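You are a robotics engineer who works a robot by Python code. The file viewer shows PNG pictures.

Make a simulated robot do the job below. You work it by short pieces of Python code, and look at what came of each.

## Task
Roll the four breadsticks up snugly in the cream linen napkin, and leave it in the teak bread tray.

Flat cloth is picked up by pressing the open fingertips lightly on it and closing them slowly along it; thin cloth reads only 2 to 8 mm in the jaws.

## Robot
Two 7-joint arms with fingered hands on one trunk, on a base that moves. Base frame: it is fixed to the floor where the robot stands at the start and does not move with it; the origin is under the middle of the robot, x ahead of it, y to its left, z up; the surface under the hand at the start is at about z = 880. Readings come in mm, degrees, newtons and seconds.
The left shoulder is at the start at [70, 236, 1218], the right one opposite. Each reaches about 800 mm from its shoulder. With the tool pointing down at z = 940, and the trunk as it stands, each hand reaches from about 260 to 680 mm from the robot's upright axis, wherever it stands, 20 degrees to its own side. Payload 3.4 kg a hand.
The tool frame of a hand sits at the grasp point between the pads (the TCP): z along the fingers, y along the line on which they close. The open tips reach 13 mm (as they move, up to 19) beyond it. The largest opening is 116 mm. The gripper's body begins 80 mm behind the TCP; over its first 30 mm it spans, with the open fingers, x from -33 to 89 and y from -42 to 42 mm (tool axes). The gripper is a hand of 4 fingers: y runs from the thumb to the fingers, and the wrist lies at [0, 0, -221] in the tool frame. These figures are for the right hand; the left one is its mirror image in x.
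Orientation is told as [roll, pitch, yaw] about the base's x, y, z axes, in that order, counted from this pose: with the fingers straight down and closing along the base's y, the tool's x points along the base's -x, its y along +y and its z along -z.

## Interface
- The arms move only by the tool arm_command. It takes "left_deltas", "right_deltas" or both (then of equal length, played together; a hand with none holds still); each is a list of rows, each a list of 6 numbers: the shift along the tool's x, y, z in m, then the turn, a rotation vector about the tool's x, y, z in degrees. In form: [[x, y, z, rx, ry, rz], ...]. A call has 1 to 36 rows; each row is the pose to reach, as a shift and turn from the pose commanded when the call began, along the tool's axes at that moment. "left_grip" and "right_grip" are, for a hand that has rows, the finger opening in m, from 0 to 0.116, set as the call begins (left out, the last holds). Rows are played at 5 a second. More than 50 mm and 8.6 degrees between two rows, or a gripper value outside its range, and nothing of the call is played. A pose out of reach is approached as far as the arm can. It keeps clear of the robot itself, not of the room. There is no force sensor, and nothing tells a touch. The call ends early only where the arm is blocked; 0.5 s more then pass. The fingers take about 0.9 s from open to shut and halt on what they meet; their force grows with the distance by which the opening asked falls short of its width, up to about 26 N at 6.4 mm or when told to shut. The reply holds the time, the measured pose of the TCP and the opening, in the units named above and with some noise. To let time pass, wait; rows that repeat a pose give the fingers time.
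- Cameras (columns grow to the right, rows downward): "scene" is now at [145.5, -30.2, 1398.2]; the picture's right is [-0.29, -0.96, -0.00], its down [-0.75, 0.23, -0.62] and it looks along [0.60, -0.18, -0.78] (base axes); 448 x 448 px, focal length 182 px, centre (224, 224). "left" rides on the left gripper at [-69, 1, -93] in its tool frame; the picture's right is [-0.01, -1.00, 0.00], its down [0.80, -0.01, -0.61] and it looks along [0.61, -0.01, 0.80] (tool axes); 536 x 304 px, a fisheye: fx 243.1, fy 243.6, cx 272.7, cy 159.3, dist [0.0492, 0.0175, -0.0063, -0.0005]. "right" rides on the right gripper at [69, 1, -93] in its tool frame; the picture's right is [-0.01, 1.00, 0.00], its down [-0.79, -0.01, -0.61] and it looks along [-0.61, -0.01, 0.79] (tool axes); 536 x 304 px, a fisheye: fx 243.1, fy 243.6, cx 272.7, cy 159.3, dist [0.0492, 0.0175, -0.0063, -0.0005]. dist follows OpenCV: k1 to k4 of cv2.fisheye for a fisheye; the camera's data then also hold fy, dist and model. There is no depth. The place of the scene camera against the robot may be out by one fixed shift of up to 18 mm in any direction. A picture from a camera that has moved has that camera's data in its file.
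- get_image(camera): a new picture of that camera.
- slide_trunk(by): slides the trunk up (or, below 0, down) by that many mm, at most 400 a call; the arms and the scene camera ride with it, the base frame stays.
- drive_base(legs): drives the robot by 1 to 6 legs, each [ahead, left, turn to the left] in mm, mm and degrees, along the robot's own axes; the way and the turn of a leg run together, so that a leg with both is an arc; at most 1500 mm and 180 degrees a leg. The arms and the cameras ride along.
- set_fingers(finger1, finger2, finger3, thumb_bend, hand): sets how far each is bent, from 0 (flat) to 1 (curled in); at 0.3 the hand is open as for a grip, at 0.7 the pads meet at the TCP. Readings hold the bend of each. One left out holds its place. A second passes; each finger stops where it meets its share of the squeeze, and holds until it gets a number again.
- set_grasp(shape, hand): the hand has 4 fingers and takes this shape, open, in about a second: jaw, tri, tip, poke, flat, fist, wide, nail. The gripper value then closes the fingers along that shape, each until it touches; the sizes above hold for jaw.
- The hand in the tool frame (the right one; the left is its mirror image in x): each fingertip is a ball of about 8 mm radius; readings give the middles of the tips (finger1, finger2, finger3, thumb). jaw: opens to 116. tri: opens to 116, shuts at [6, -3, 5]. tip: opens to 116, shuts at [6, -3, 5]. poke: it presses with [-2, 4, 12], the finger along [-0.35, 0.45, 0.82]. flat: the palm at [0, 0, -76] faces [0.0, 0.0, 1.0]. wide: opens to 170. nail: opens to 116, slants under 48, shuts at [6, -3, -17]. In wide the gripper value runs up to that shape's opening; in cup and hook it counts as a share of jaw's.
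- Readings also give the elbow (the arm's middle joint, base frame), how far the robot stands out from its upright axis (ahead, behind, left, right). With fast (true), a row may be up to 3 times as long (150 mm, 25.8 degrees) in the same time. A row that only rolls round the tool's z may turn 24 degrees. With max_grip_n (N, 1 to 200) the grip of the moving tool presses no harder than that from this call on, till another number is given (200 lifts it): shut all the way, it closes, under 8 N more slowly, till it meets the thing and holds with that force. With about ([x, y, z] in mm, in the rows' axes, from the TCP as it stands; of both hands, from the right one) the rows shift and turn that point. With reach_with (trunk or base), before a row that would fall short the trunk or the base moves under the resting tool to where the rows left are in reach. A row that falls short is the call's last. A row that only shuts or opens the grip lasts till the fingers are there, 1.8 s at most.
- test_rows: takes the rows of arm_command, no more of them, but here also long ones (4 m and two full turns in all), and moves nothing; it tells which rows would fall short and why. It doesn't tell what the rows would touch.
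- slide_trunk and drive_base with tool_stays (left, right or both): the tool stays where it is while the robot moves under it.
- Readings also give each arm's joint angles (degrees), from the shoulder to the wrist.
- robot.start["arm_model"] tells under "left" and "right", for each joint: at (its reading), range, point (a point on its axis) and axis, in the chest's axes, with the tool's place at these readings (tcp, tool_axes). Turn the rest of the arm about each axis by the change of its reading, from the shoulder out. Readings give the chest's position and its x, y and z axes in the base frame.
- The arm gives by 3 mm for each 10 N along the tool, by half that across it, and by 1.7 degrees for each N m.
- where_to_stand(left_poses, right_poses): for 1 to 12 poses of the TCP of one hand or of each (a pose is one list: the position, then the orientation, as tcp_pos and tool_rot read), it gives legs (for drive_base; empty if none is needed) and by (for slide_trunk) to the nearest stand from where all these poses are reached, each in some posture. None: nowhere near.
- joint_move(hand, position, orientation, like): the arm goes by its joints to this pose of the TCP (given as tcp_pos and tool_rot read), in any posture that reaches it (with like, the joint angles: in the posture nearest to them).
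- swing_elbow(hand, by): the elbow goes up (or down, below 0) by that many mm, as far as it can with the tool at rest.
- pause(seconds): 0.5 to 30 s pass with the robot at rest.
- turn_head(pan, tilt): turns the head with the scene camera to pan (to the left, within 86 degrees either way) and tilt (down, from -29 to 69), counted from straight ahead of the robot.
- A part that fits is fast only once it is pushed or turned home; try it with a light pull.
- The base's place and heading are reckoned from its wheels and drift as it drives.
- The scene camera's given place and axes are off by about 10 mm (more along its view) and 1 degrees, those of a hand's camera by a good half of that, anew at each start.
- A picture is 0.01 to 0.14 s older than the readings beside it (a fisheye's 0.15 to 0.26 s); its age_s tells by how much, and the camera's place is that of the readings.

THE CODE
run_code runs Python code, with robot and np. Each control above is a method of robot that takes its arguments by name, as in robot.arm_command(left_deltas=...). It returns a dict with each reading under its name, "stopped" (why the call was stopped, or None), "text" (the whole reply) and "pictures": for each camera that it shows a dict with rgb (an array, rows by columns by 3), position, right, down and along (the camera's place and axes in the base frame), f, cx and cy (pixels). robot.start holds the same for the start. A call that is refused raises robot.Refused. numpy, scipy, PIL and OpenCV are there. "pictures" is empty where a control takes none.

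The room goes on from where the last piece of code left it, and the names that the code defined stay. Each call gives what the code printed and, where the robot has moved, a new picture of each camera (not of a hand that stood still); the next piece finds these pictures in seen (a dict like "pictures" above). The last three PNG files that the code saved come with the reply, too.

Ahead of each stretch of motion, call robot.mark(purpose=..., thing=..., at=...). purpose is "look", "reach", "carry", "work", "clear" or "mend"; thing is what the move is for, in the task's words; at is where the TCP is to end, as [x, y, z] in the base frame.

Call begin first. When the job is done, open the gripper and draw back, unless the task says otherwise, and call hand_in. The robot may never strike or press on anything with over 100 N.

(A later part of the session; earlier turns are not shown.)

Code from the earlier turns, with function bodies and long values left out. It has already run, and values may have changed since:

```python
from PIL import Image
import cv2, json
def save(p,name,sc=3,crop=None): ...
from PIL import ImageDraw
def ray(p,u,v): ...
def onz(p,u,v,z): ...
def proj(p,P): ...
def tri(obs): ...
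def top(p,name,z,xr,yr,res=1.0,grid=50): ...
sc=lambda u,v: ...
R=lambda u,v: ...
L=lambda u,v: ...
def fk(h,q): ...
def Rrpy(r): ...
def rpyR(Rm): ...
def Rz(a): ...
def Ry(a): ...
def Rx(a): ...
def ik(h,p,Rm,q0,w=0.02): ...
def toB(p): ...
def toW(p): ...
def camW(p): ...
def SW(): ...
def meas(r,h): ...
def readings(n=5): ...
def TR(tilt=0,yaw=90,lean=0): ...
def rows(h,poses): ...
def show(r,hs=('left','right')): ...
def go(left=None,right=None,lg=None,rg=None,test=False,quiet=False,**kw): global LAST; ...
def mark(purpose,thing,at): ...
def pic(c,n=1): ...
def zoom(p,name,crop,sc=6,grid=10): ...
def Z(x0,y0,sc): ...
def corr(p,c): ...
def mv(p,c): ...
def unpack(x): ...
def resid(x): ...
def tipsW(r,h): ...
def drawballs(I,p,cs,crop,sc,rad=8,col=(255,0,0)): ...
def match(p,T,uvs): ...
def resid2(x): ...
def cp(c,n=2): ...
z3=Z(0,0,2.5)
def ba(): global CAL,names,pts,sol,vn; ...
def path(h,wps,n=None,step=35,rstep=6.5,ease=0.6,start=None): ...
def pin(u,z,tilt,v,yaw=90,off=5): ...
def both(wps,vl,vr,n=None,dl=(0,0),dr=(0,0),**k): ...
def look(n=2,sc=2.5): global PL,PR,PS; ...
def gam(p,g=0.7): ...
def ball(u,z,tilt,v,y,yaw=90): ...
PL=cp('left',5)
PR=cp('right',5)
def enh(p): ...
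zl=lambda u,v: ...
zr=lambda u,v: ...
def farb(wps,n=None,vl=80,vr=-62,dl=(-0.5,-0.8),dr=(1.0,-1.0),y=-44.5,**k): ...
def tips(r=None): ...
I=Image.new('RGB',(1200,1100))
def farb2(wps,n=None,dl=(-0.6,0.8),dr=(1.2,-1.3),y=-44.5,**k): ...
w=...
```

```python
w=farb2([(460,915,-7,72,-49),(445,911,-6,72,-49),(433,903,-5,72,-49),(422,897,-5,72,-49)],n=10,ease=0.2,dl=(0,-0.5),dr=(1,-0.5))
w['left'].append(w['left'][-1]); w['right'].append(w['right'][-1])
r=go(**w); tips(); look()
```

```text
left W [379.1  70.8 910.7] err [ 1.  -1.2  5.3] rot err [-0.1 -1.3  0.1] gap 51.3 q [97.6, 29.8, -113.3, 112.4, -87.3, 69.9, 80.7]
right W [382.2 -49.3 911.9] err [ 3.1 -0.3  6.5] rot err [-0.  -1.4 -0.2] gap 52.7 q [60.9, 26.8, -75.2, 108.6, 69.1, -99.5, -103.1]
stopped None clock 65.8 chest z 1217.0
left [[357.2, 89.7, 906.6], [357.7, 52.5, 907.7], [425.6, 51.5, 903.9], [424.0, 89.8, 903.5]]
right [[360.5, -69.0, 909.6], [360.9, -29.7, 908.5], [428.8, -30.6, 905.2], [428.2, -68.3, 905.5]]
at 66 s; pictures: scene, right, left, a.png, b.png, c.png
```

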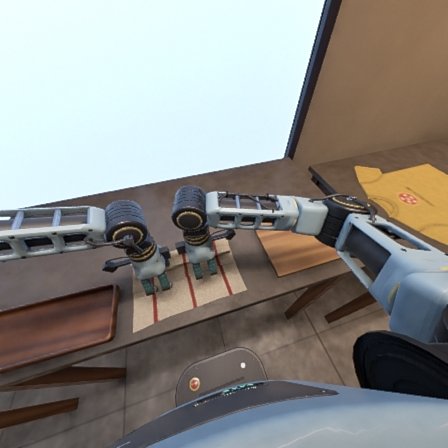

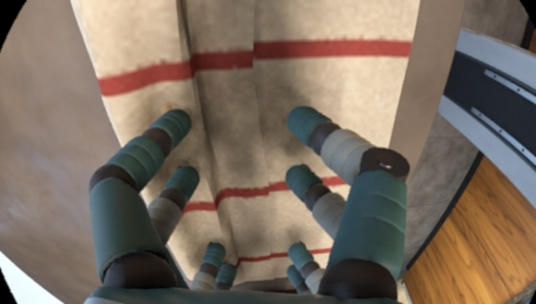

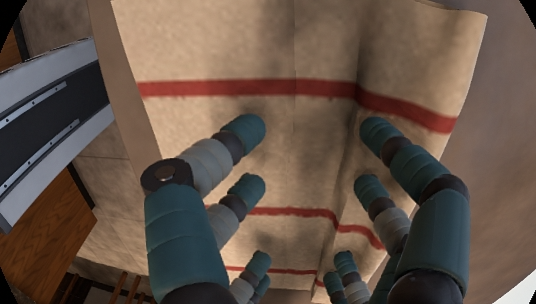

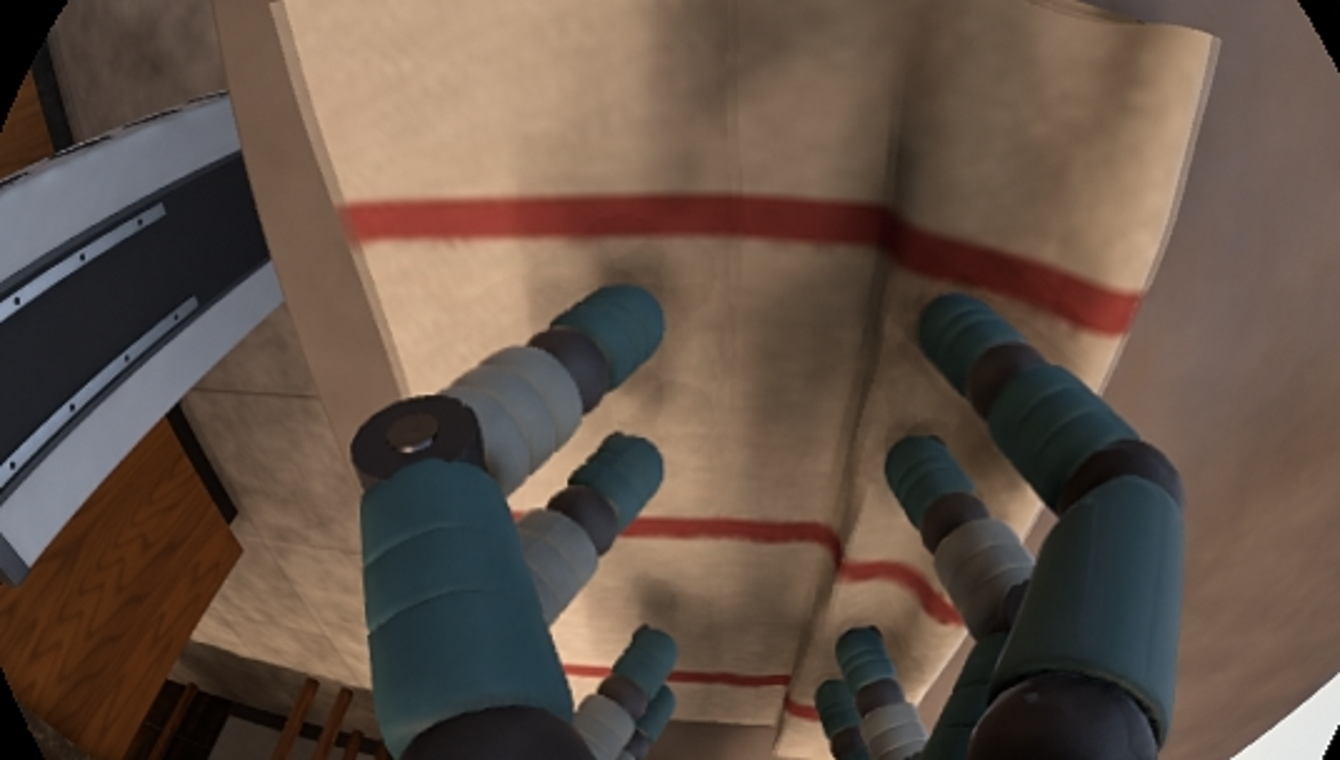

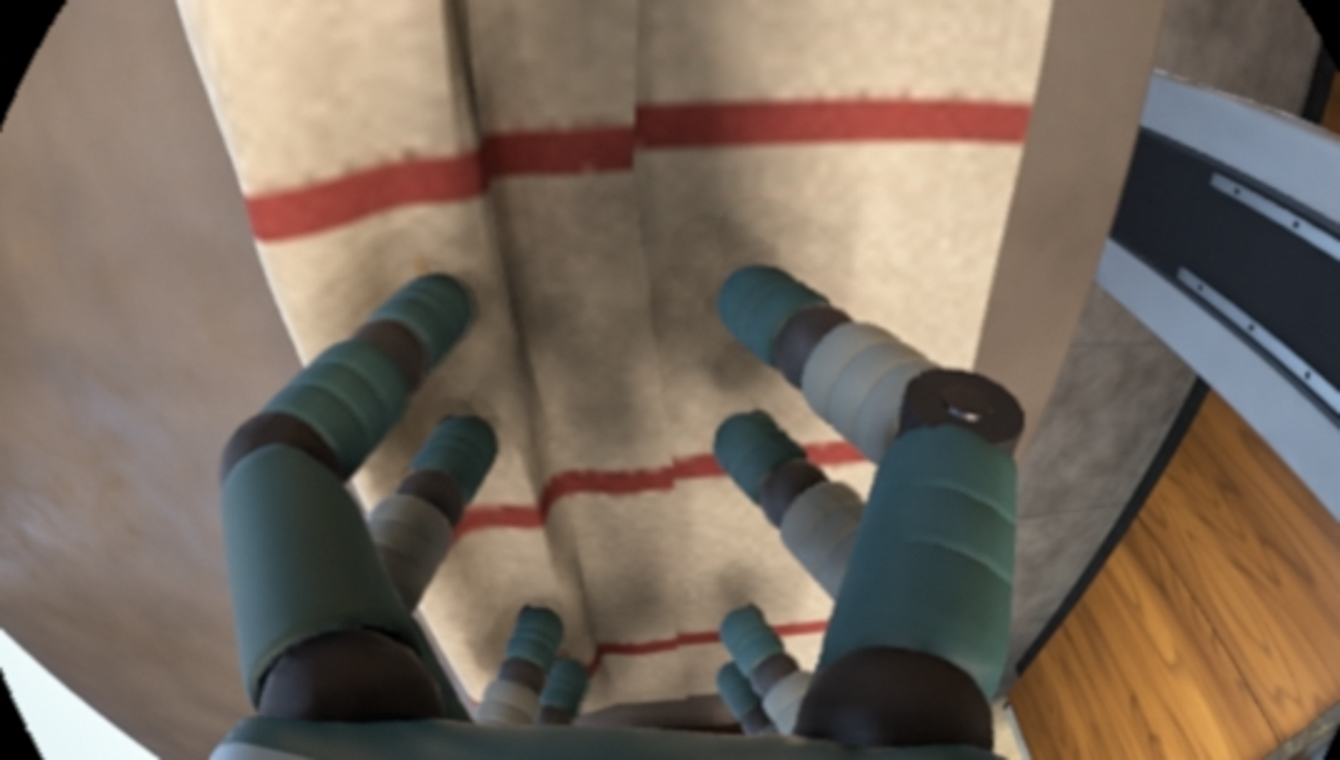

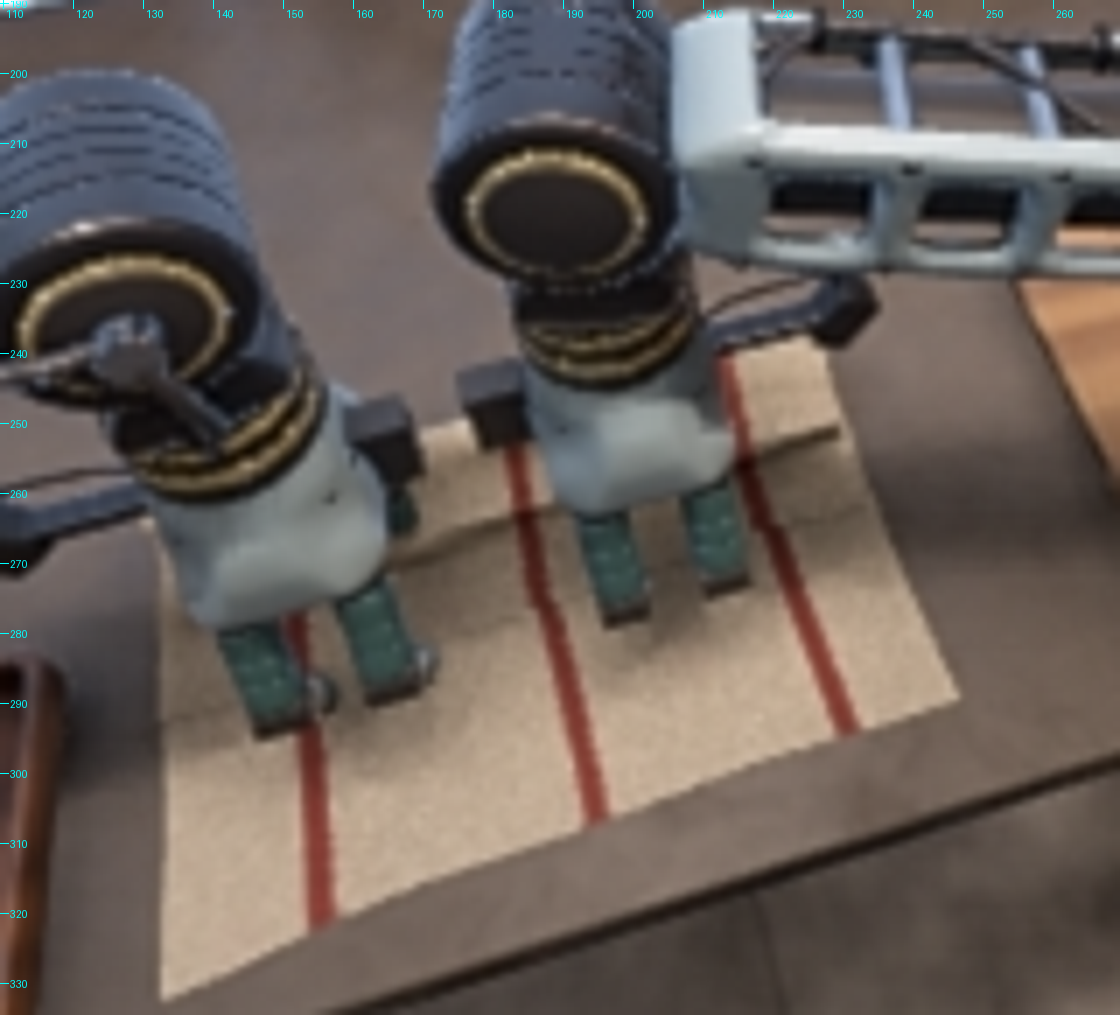

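```python
mark("clear","cream linen napkin",(385,-55,945))
w=farb2([(425,908,-4,72,-49),(426,935,0,78,-58)],n=5,ease=0.3,dl=(0,-0.5),dr=(1,-0.5))
w['left'].append(w['left'][-1]); w['right'].append(w['right'][-1])
r=go(**w); tips(); look()
```

```text
left W [380.1  77.2 941.3] err [-1.4 -0.8  1.8] rot err [-0.1  0.2  0.1] gap 50.0 q [101.8, 32.3, -112.5, 117.4, -88.2, 71.1, 83.2]
right W [383.  -58.6 941. ] err [ 0.5 -0.6  1.5] rot err [ 0.   0.2 -0.1] gap 48.4 q [62.7, 29.5, -73.4, 114.3, 69.1, -101.4, -101.0]
stopped None clock 68.1 chest z 1220.9
left [[358.5, 96.0, 935.8], [358.9, 58.8, 937.0], [424.7, 57.7, 936.8], [424.3, 95.9, 935.9]]
right [[361.6, -78.3, 937.4], [362.0, -39.0, 936.4], [428.2, -40.0, 936.6], [425.1, -77.5, 936.4]]
at 68 s; pictures: scene, right, left, a.png, b.png, c.png
```

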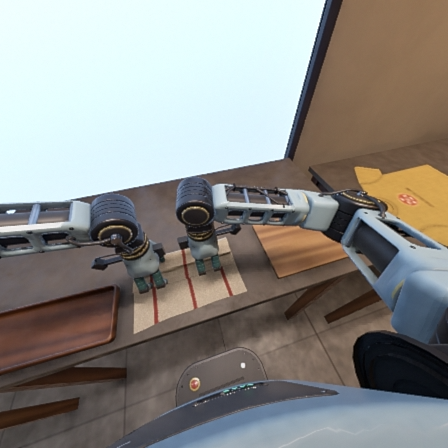

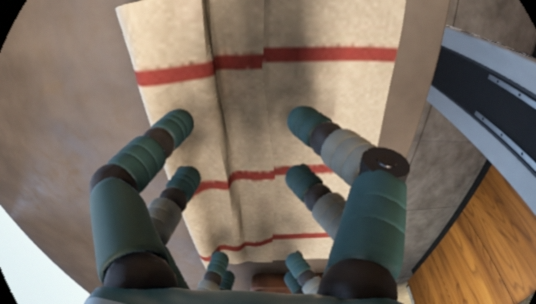

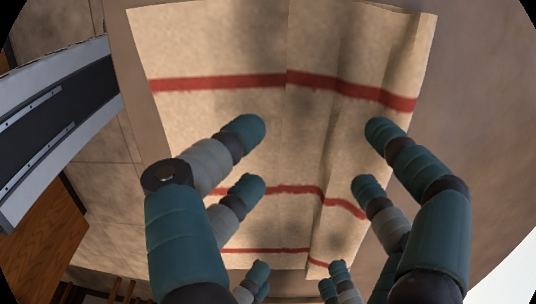

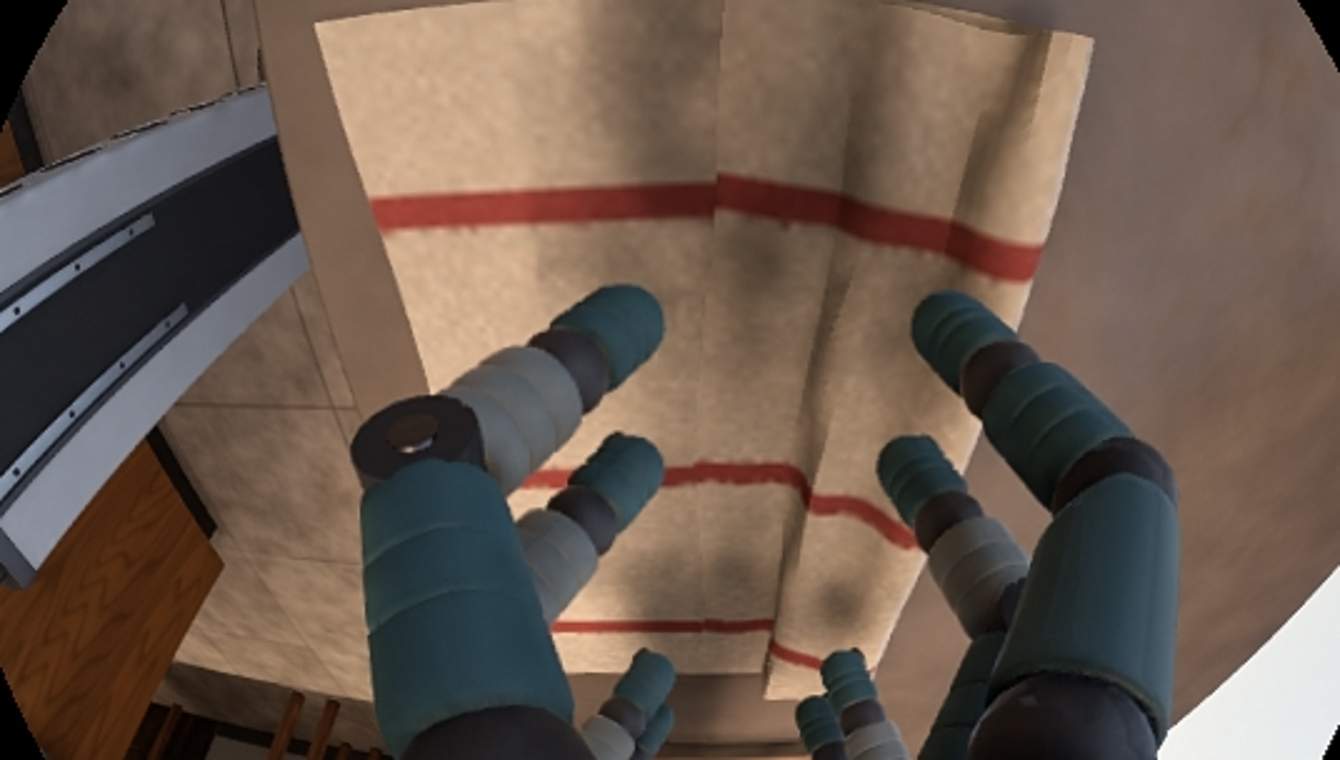

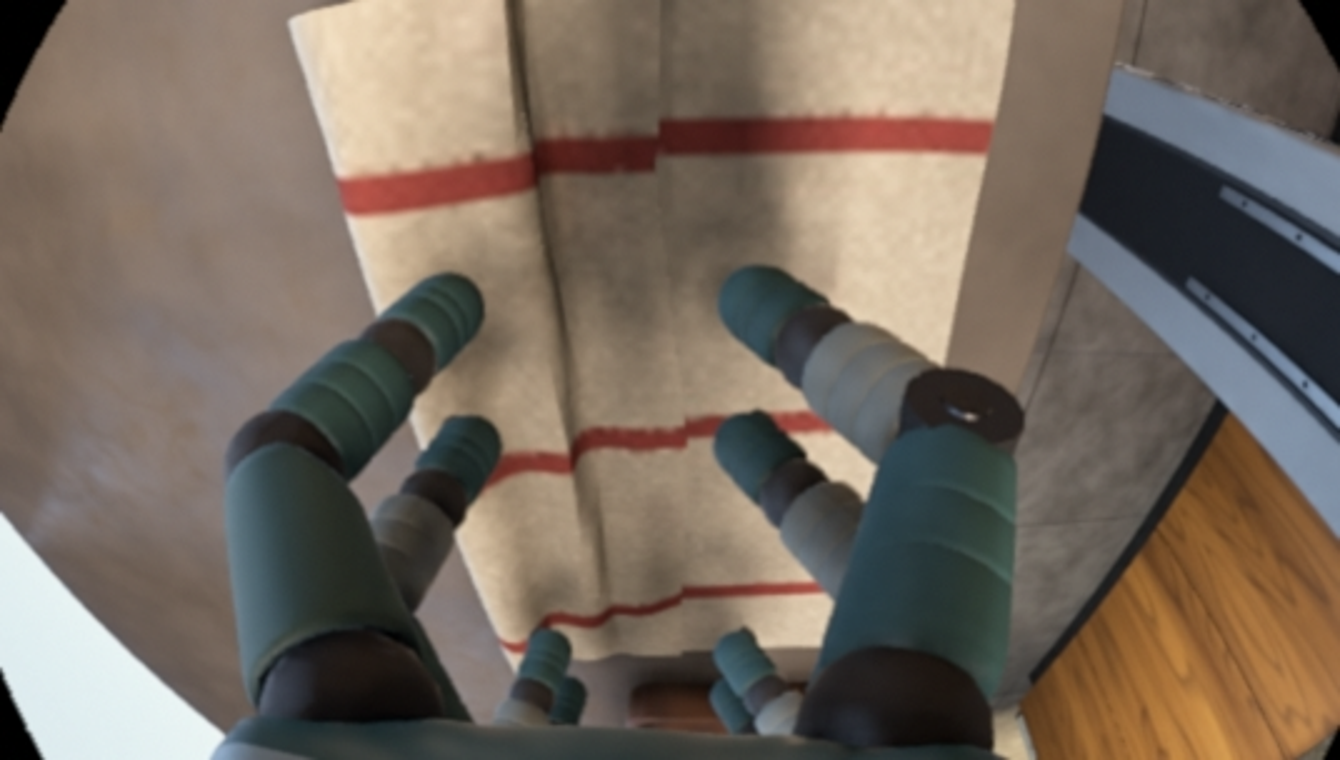

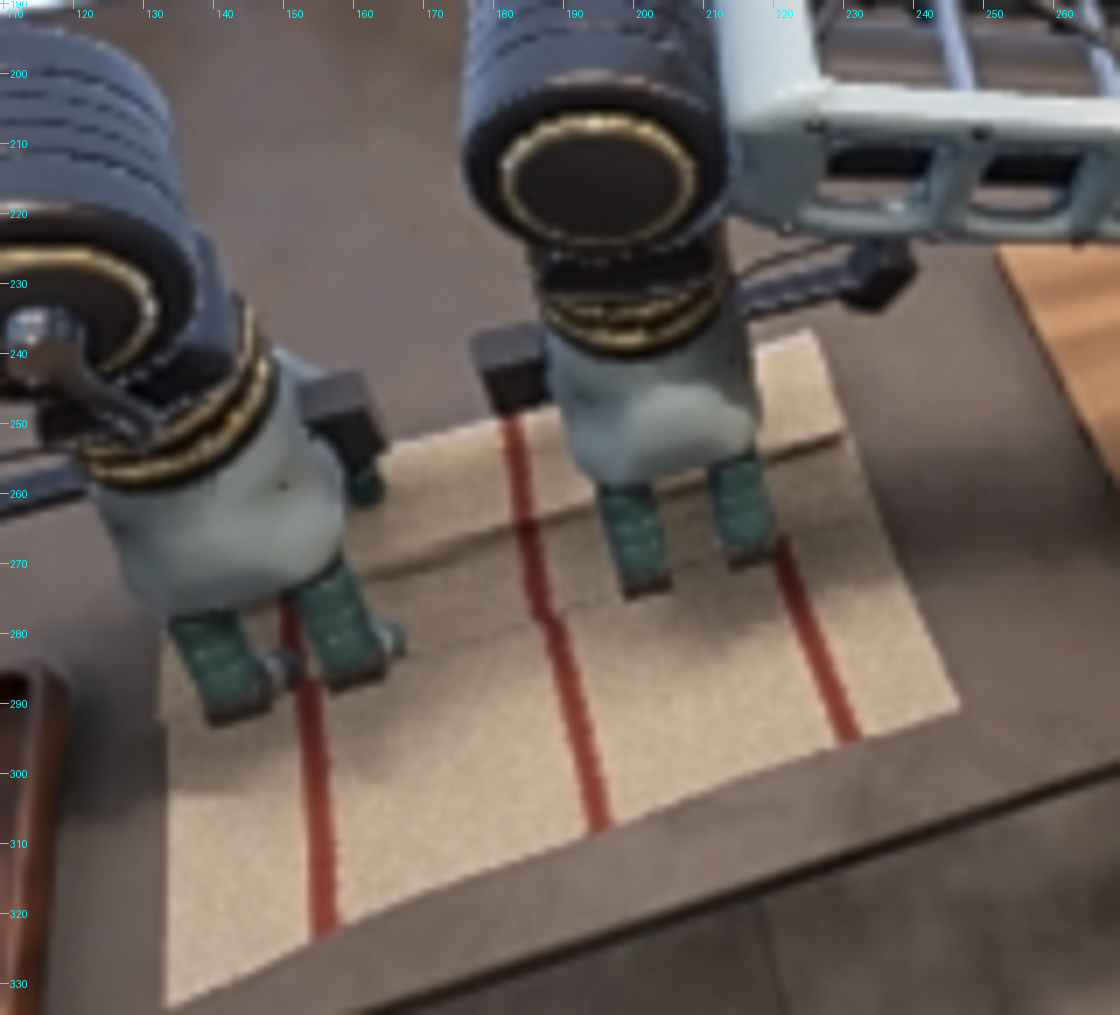

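```python
def rectify(p,A,B,ph,al):
    e=(A-B)/np.linalg.norm(A-B); dn=np.array([0,0,-1.]); dn-=e*(dn@e); dn/=np.linalg.norm(dn); fw=np.cross(e,dn)*-1
    if fw[0]<0: fw=-fw
    PH,AL=np.meshgrid(ph,al,indexing='ij')
    d=np.cos(AL)[...,None]*(np.cos(PH)[...,None]*dn+np.sin(PH)[...,None]*fw)+np.sin(AL)[...,None]*e
    uv=proj(p,p['position']+d*100).astype(np.float32)
    return cv2.remap(np.ascontiguousarray(p['rgb']),uv[...,0],uv[...,1],cv2.INTER_LINEAR).astype(float),(e,dn,fw)
def stripes(PL,PR,phr=(-50,50)):
    A=PL['position'];B=PR['position']; ph=np.radians(np.arange(phr[0],phr[1],0.3)); al=np.radians(np.arange(-80,80,0.08))
    IL,(e,dn,fw)=rectify(PL,A,B,ph,al); IR,_=rectify(PR,A,B,ph,al)
    def runs(row):
        red=(row[:,0]-row[:,1])/(row[:,0]+row[:,1]+20); m=red>0.24
        d=np.diff(np.r_[0,m.astype(int),0]); return [al[a:b].mean() for a,b in zip(np.where(d==1)[0],np.where(d==-1)[0]) if b-a>=5]
    b=np.linalg.norm(A-B); out=[]
    for i,f in enumerate(ph):
        for a1 in runs(IL[i]):
            for a2 in runs(IR[i]):
                den=np.tan(a2)-np.tan(a1)
                if den<=0: continue
                D=b/den; X=B+D*(np.cos(f)*dn+np.sin(f)*fw)+D*np.tan(a2)*e
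                if 870<X[2]<935: out.append(X)
    return np.array(out)
def plotprof(X,name,ur=(270,500),vs=(103,3,-97),sc=5):
    I=Image.new('RGB',(int((ur[1]-ur[0])*sc),len(vs)*60*sc),'white'); D=ImageDraw.Draw(I)
    for k,v in enumerate(vs):
        y0=(k+1)*60*sc
        for z in range(880,931,10): D.line([(0,y0-(z-872)*sc),(I.width,y0-(z-872)*sc)],fill=(220,220,220)); D.text((2,y0-(z-872)*sc-10),str(z),fill='black')
        for u in range(ur[0],ur[1],10): D.line([((u-ur[0])*sc,y0-60*sc),((u-ur[0])*sc,y0)],fill=(220,220,220)); D.text(((u-ur[0])*sc+2,y0-12),str(u),fill='black')
        for x in X[np.abs(X[:,1]-v)<16]:
            a,b=(x[0]-ur[0])*sc,y0-(x[2]-872)*sc; D.ellipse([a-2,b-2,a+2,b+2],fill='red')
    I.save(name)
PL=cp('left',4); PR=cp('right',4)
X=stripes(PL,PR); plotprof(X,'a.png')
top(enh(PL),'b.png',890,(270,490),(-160,180),0.3,grid=10)
top(enh(PR),'c.png',890,(270,490),(-160,180),0.3,grid=10)
```

```text
at 68 s; pictures: a.png, b.png, c.png
```

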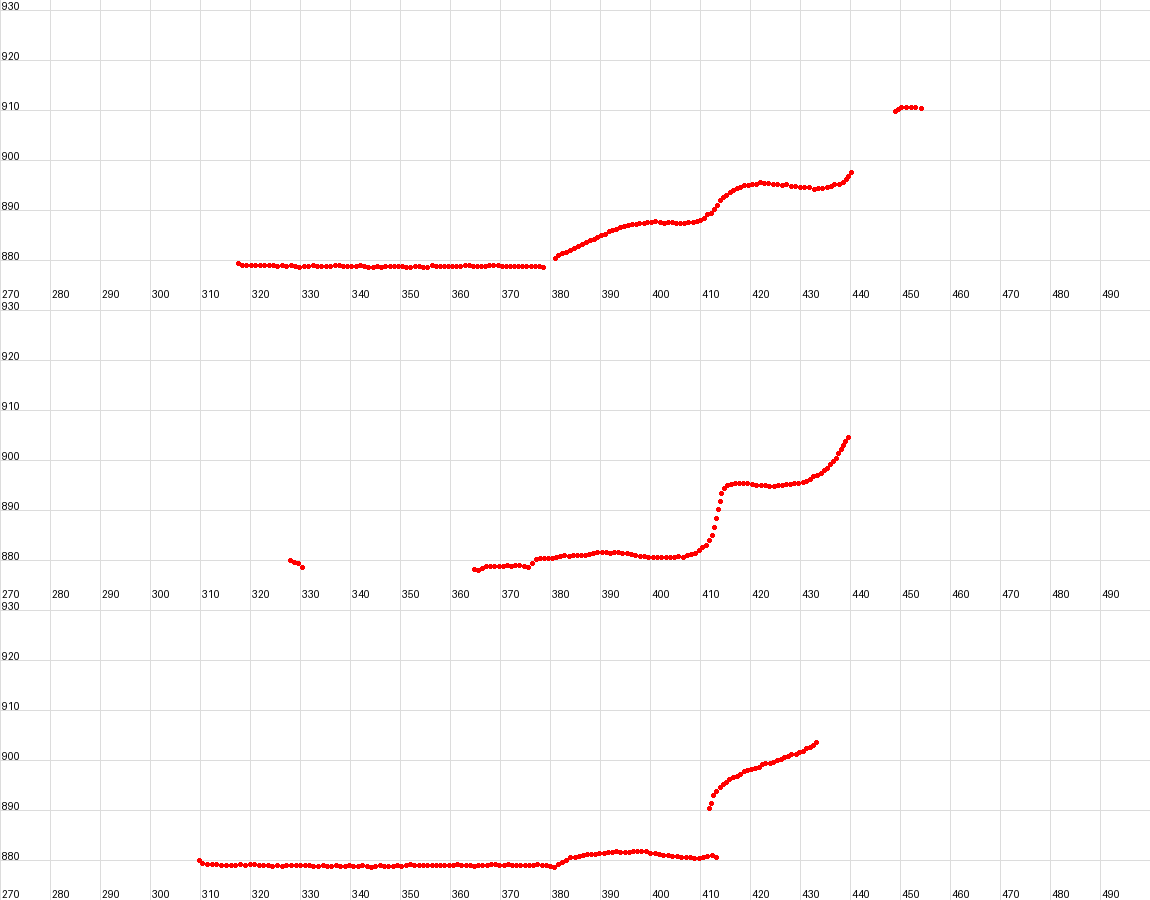

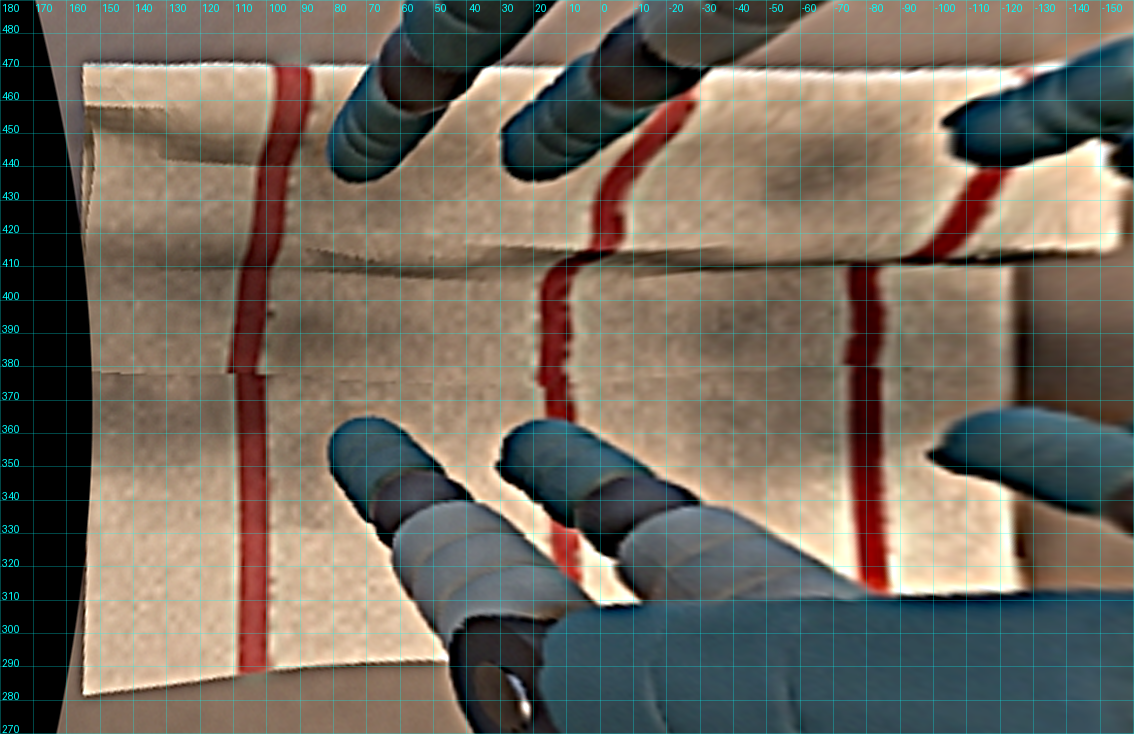

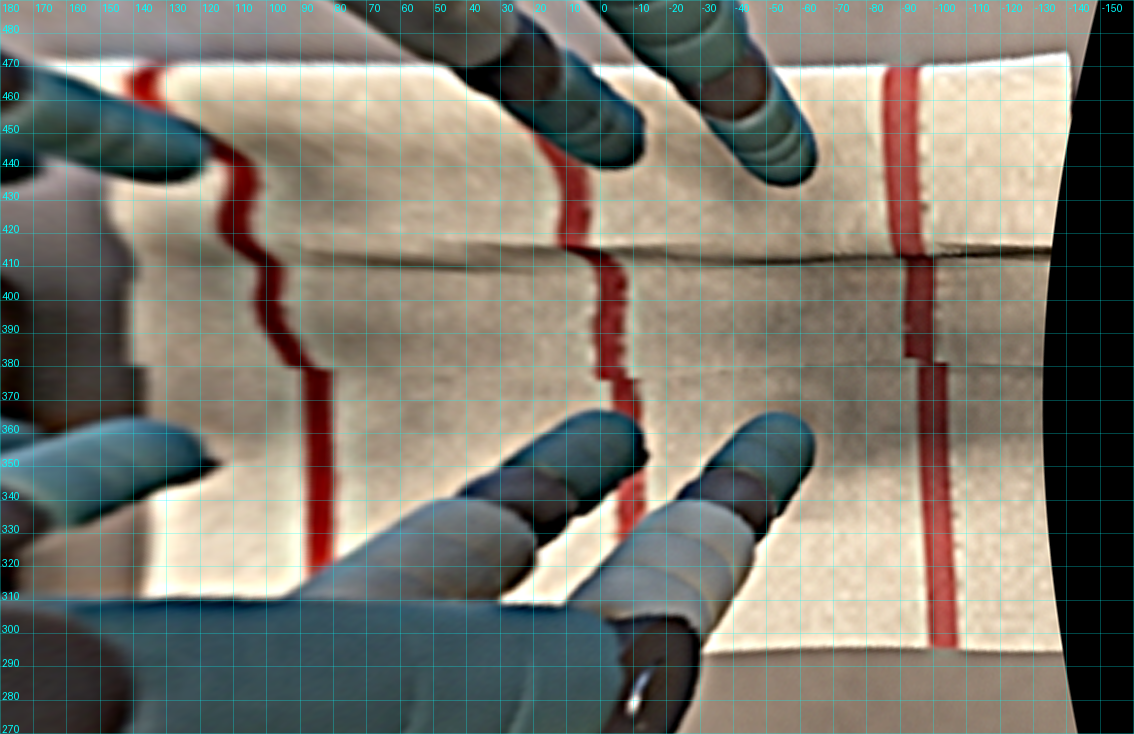

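```python
mark("work","cream linen napkin",(354,-62,894))
w=both([(358,915,2),(353.3,897,2.7),(353.3,888.8,2.7)],78,-62,n=7)
w['left'].append(w['left'][-1]); w['right'].append(w['right'][-1])
r=go(**w,lg=80,rg=80); tips(); look()
```

```text
left W [352.1  77.  894.9] err [-0.9 -1.   1.1] rot err [-0.1  0.2 -0. ] gap 80.7 q [97.7, 31.3, -117.5, 122.7, -100.3, 66.7, 92.9]
right W [353.6 -62.2 895.9] err [ 0.5 -0.2  2.1] rot err [ 0.2 -0.  -0.1] gap 79.2 q [57.4, 32.7, -79.0, 120.3, 60.1, -96.5, -97.2]
stopped None clock 69.8 chest z 1221.1
left [[304.1, 96.0, 888.3], [303.8, 58.2, 887.2], [400.2, 58.2, 891.3], [400.6, 95.7, 892.1]]
right [[306.0, -81.0, 889.5], [306.2, -42.3, 889.4], [401.4, -43.1, 892.9], [401.8, -81.5, 893.5]]
at 70 s; pictures: scene, right, left, a.png, b.png, c.png
```

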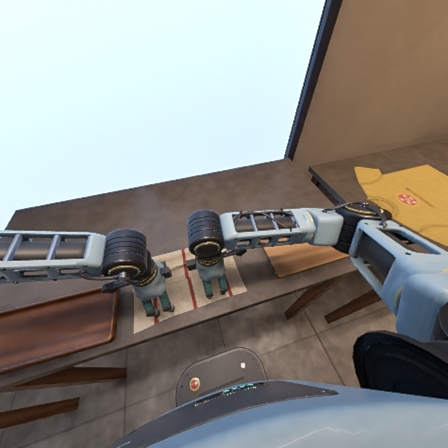

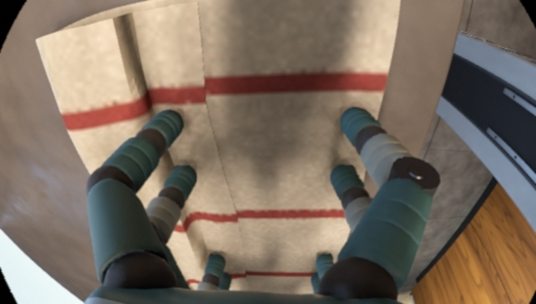

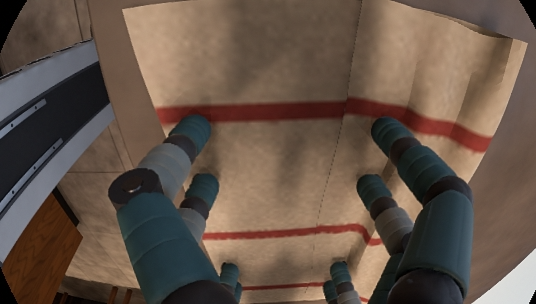

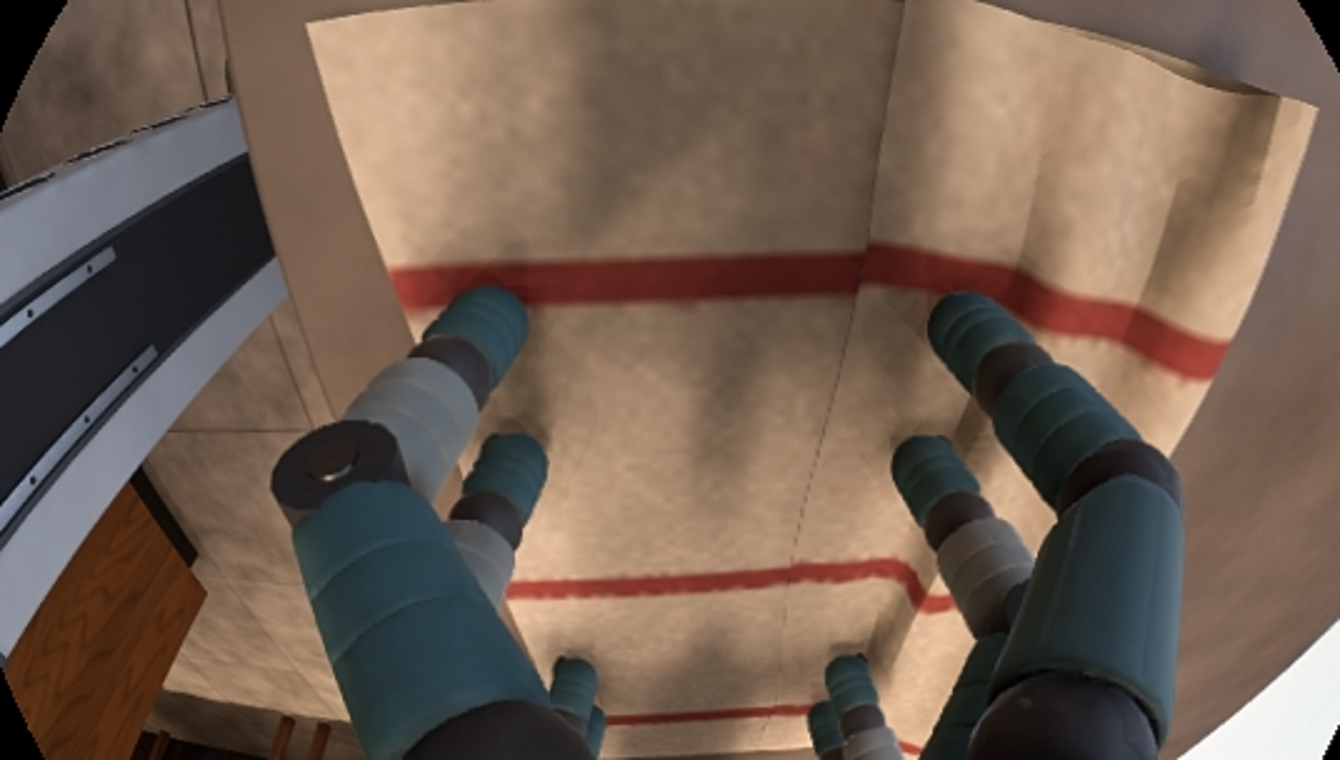

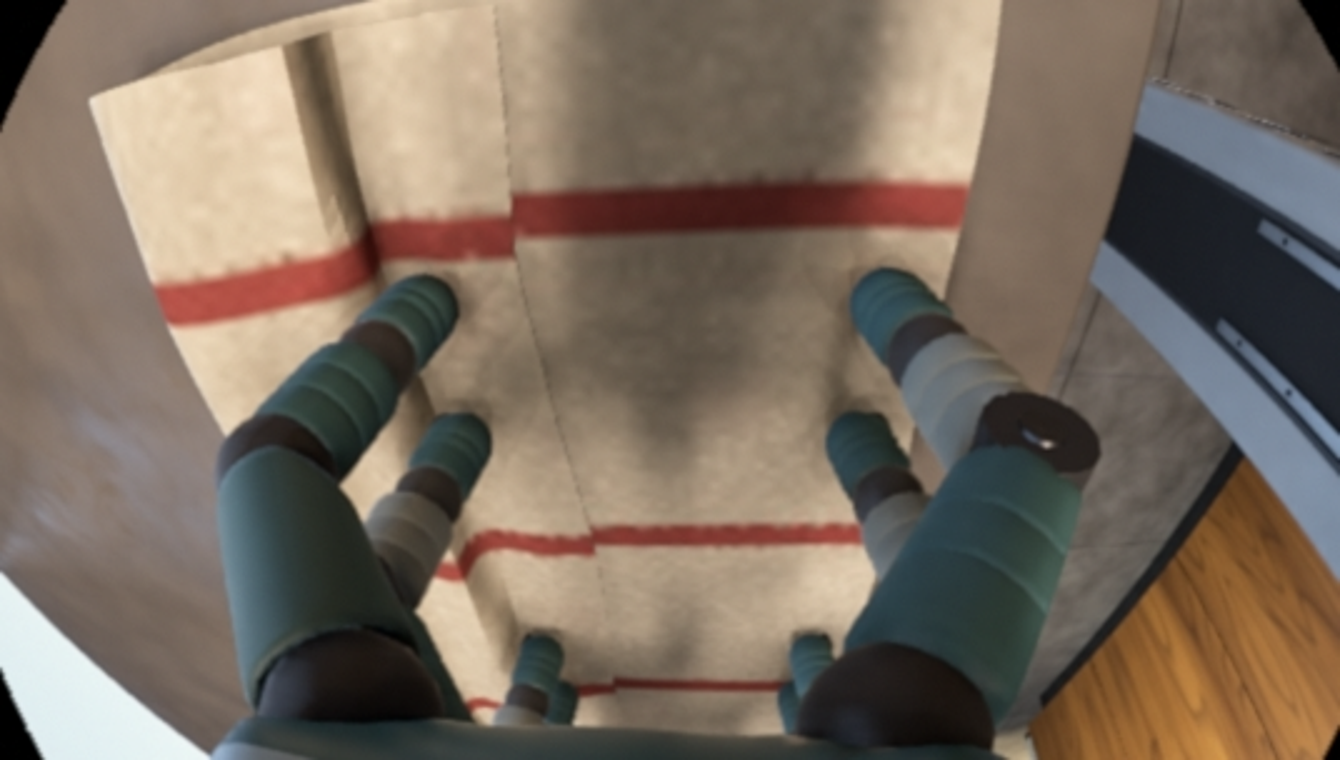

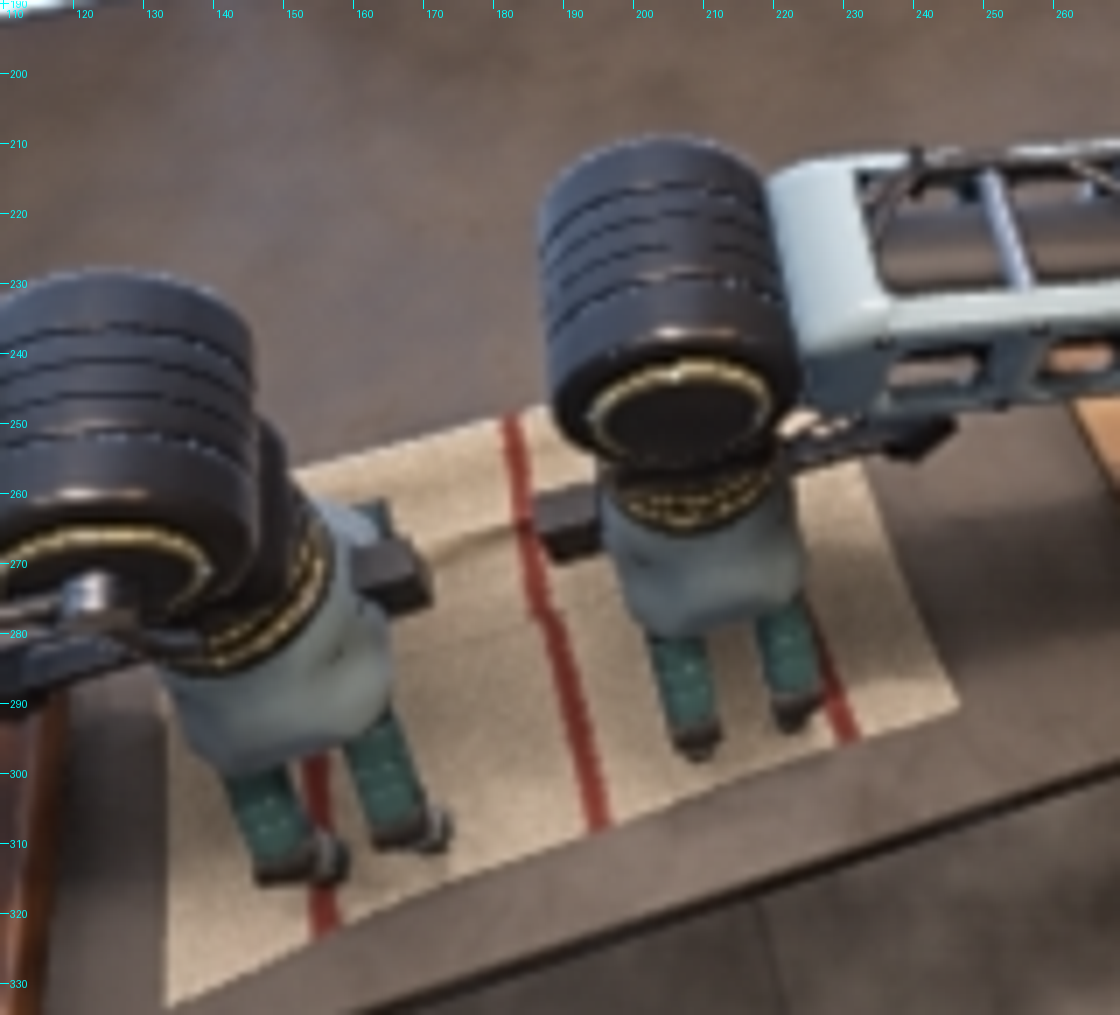

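```python
def one(u,z,t,vl=78,vr=-62,dl=(0,0),dr=(0,0),n=1):
    return dict(left=[pin(u+dl[0],z+dl[1],t,vl)]*n,right=[pin(u+dr[0],z+dr[1],t,vr)]*n)
r=go(**one(354,888.3,3.3,dl=(0.8,-0.6))); tips()
r=go(**one(354,888.5,3.2,dl=(0.8,-0.6)),lg=91,rg=91); tips()
r=go(**one(354,888.8,3.2,dl=(0.8,-0.6),n=2),lg=102,rg=102); tips()
look()
```

```text
left W [352.6  76.9 894.9] err [-1.9 -1.1  2.2] rot err [-0.1  0.5 -0.1] gap 80.4 q [97.6, 31.0, -117.6, 122.5, -100.5, 66.7, 92.9]
right W [354.  -61.9 896.4] err [0.3 0.1 3.1] rot err [-0.2  0.4 -0. ] gap 80.6 q [57.6, 32.3, -79.2, 120.0, 59.9, -96.7, -97.3]
stopped None clock 70.8 chest z 1221.1
left [[304.6, 95.9, 888.0], [303.4, 57.1, 887.5], [400.7, 58.0, 891.6], [401.1, 95.5, 892.3]]
right [[305.1, -81.4, 888.7], [305.5, -43.1, 889.5], [401.8, -42.8, 893.4], [402.2, -81.2, 894.3]]
left W [353.7  76.4 895.9] err [-0.8 -1.6  3. ] rot err [ 0.   0.4 -0.1] gap 92.4 q [97.6, 31.0, -117.6, 122.5, -100.5, 66.8, 93.0]
right W [354.1 -62.2 896.4] err [ 0.4 -0.2  2.9] rot err [-0.1  0.3 -0.1] gap 93.6 q [57.6, 32.5, -79.1, 120.2, 59.9, -96.6, -97.2]
stopped None clock 71.8 chest z 1222.1
left [[297.4, 94.9, 887.9], [299.3, 57.2, 889.6], [407.2, 57.1, 894.1], [406.8, 95.0, 893.6]]
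right [[298.5, -81.4, 889.3], [298.2, -43.2, 888.3], [407.2, -43.1, 893.7], [407.2, -80.8, 894.1]]
left W [352.8  77.9 896. ] err [-1.7 -0.1  2.8] rot err [-0.   0.6  0.1] gap 98.9 q [97.7, 31.3, -117.5, 122.4, -100.3, 66.7, 92.6]
right W [353.2 -61.9 895.6] err [-0.5  0.1  1.8] rot err [-0.2  0.2 -0.1] gap 101.5 q [57.5, 32.4, -79.3, 120.3, 59.6, -96.7, -97.0]
stopped None clock 73.4 chest z 1222.0
left [[295.8, 97.2, 887.9], [295.4, 58.7, 887.9], [407.4, 59.0, 893.8], [409.6, 96.7, 893.5]]
right [[291.7, -81.1, 889.3], [291.2, -43.0, 888.2], [411.3, -42.9, 893.8], [412.6, -81.5, 893.8]]
at 74 s; pictures: scene, right, left, a.png, b.png, c.png
```

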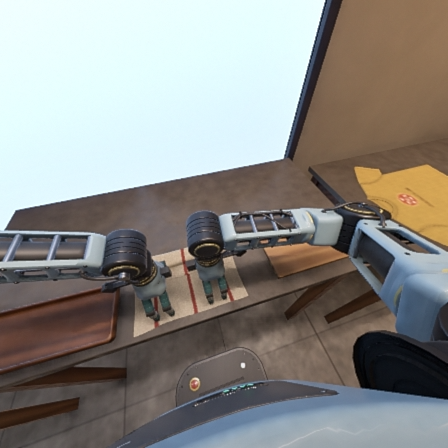

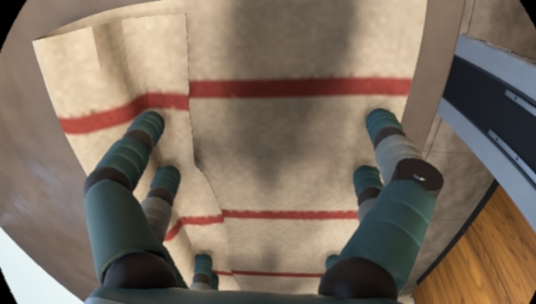

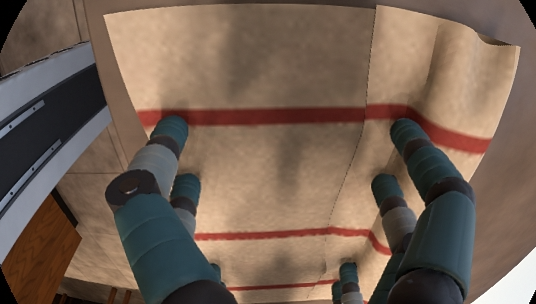

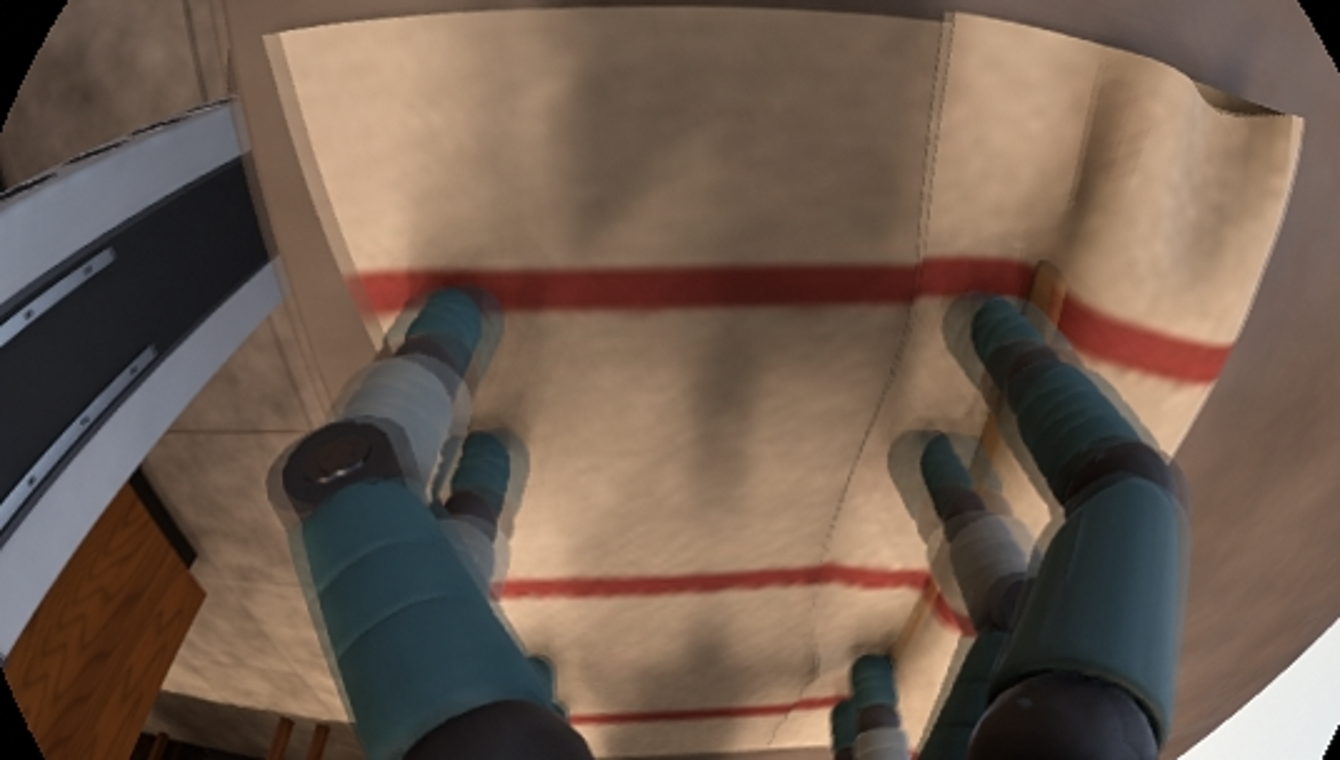

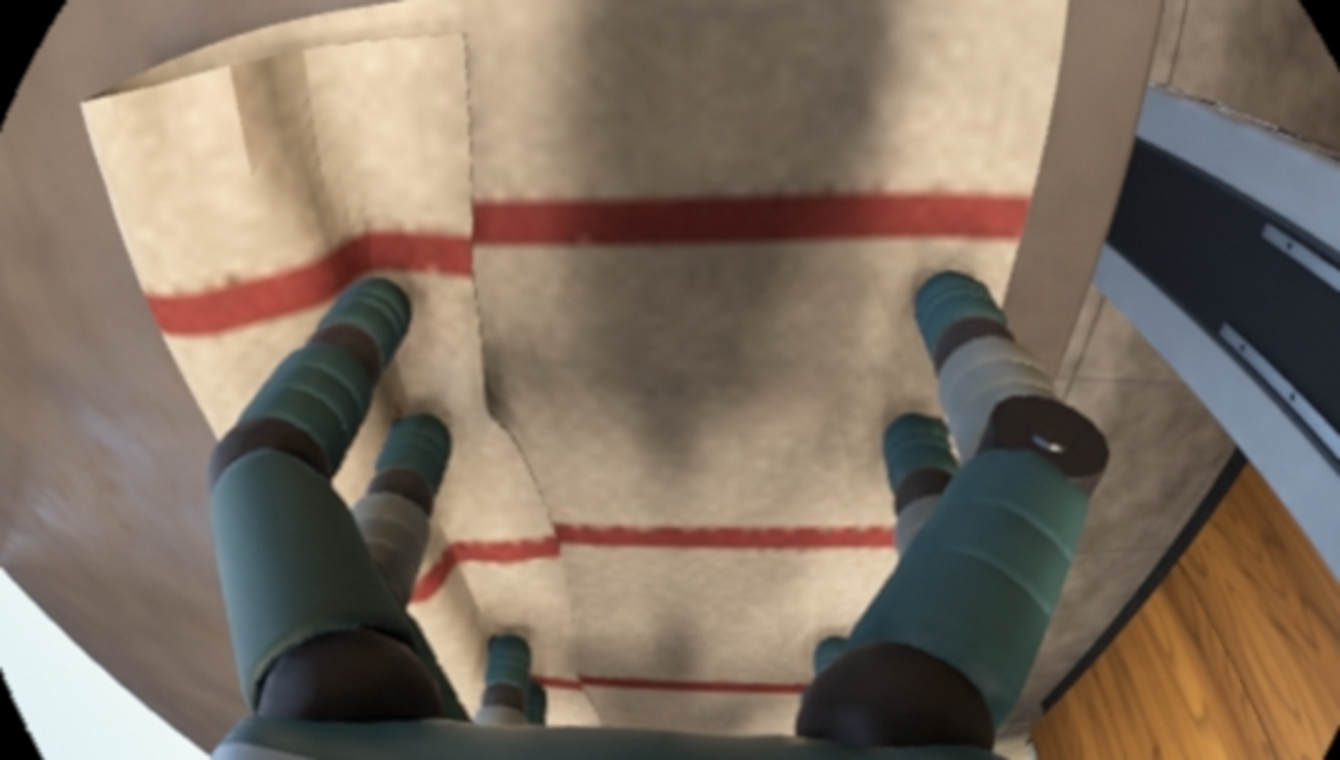

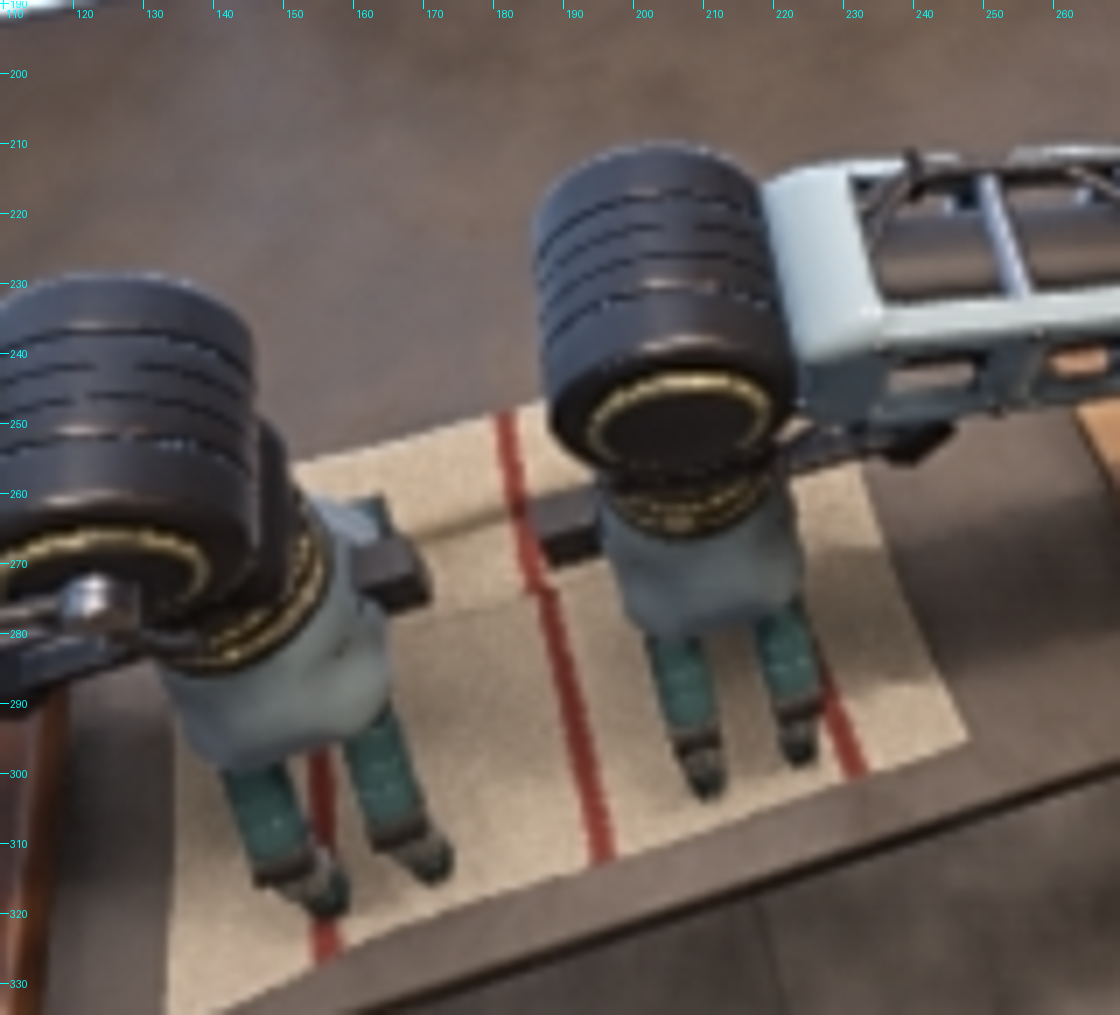

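```python
look(3)
X=stripes(PL,PR,(-45,60)); plotprof(X,'c.png')
```

```text
at 74 s; pictures: a.png, b.png, c.png
```

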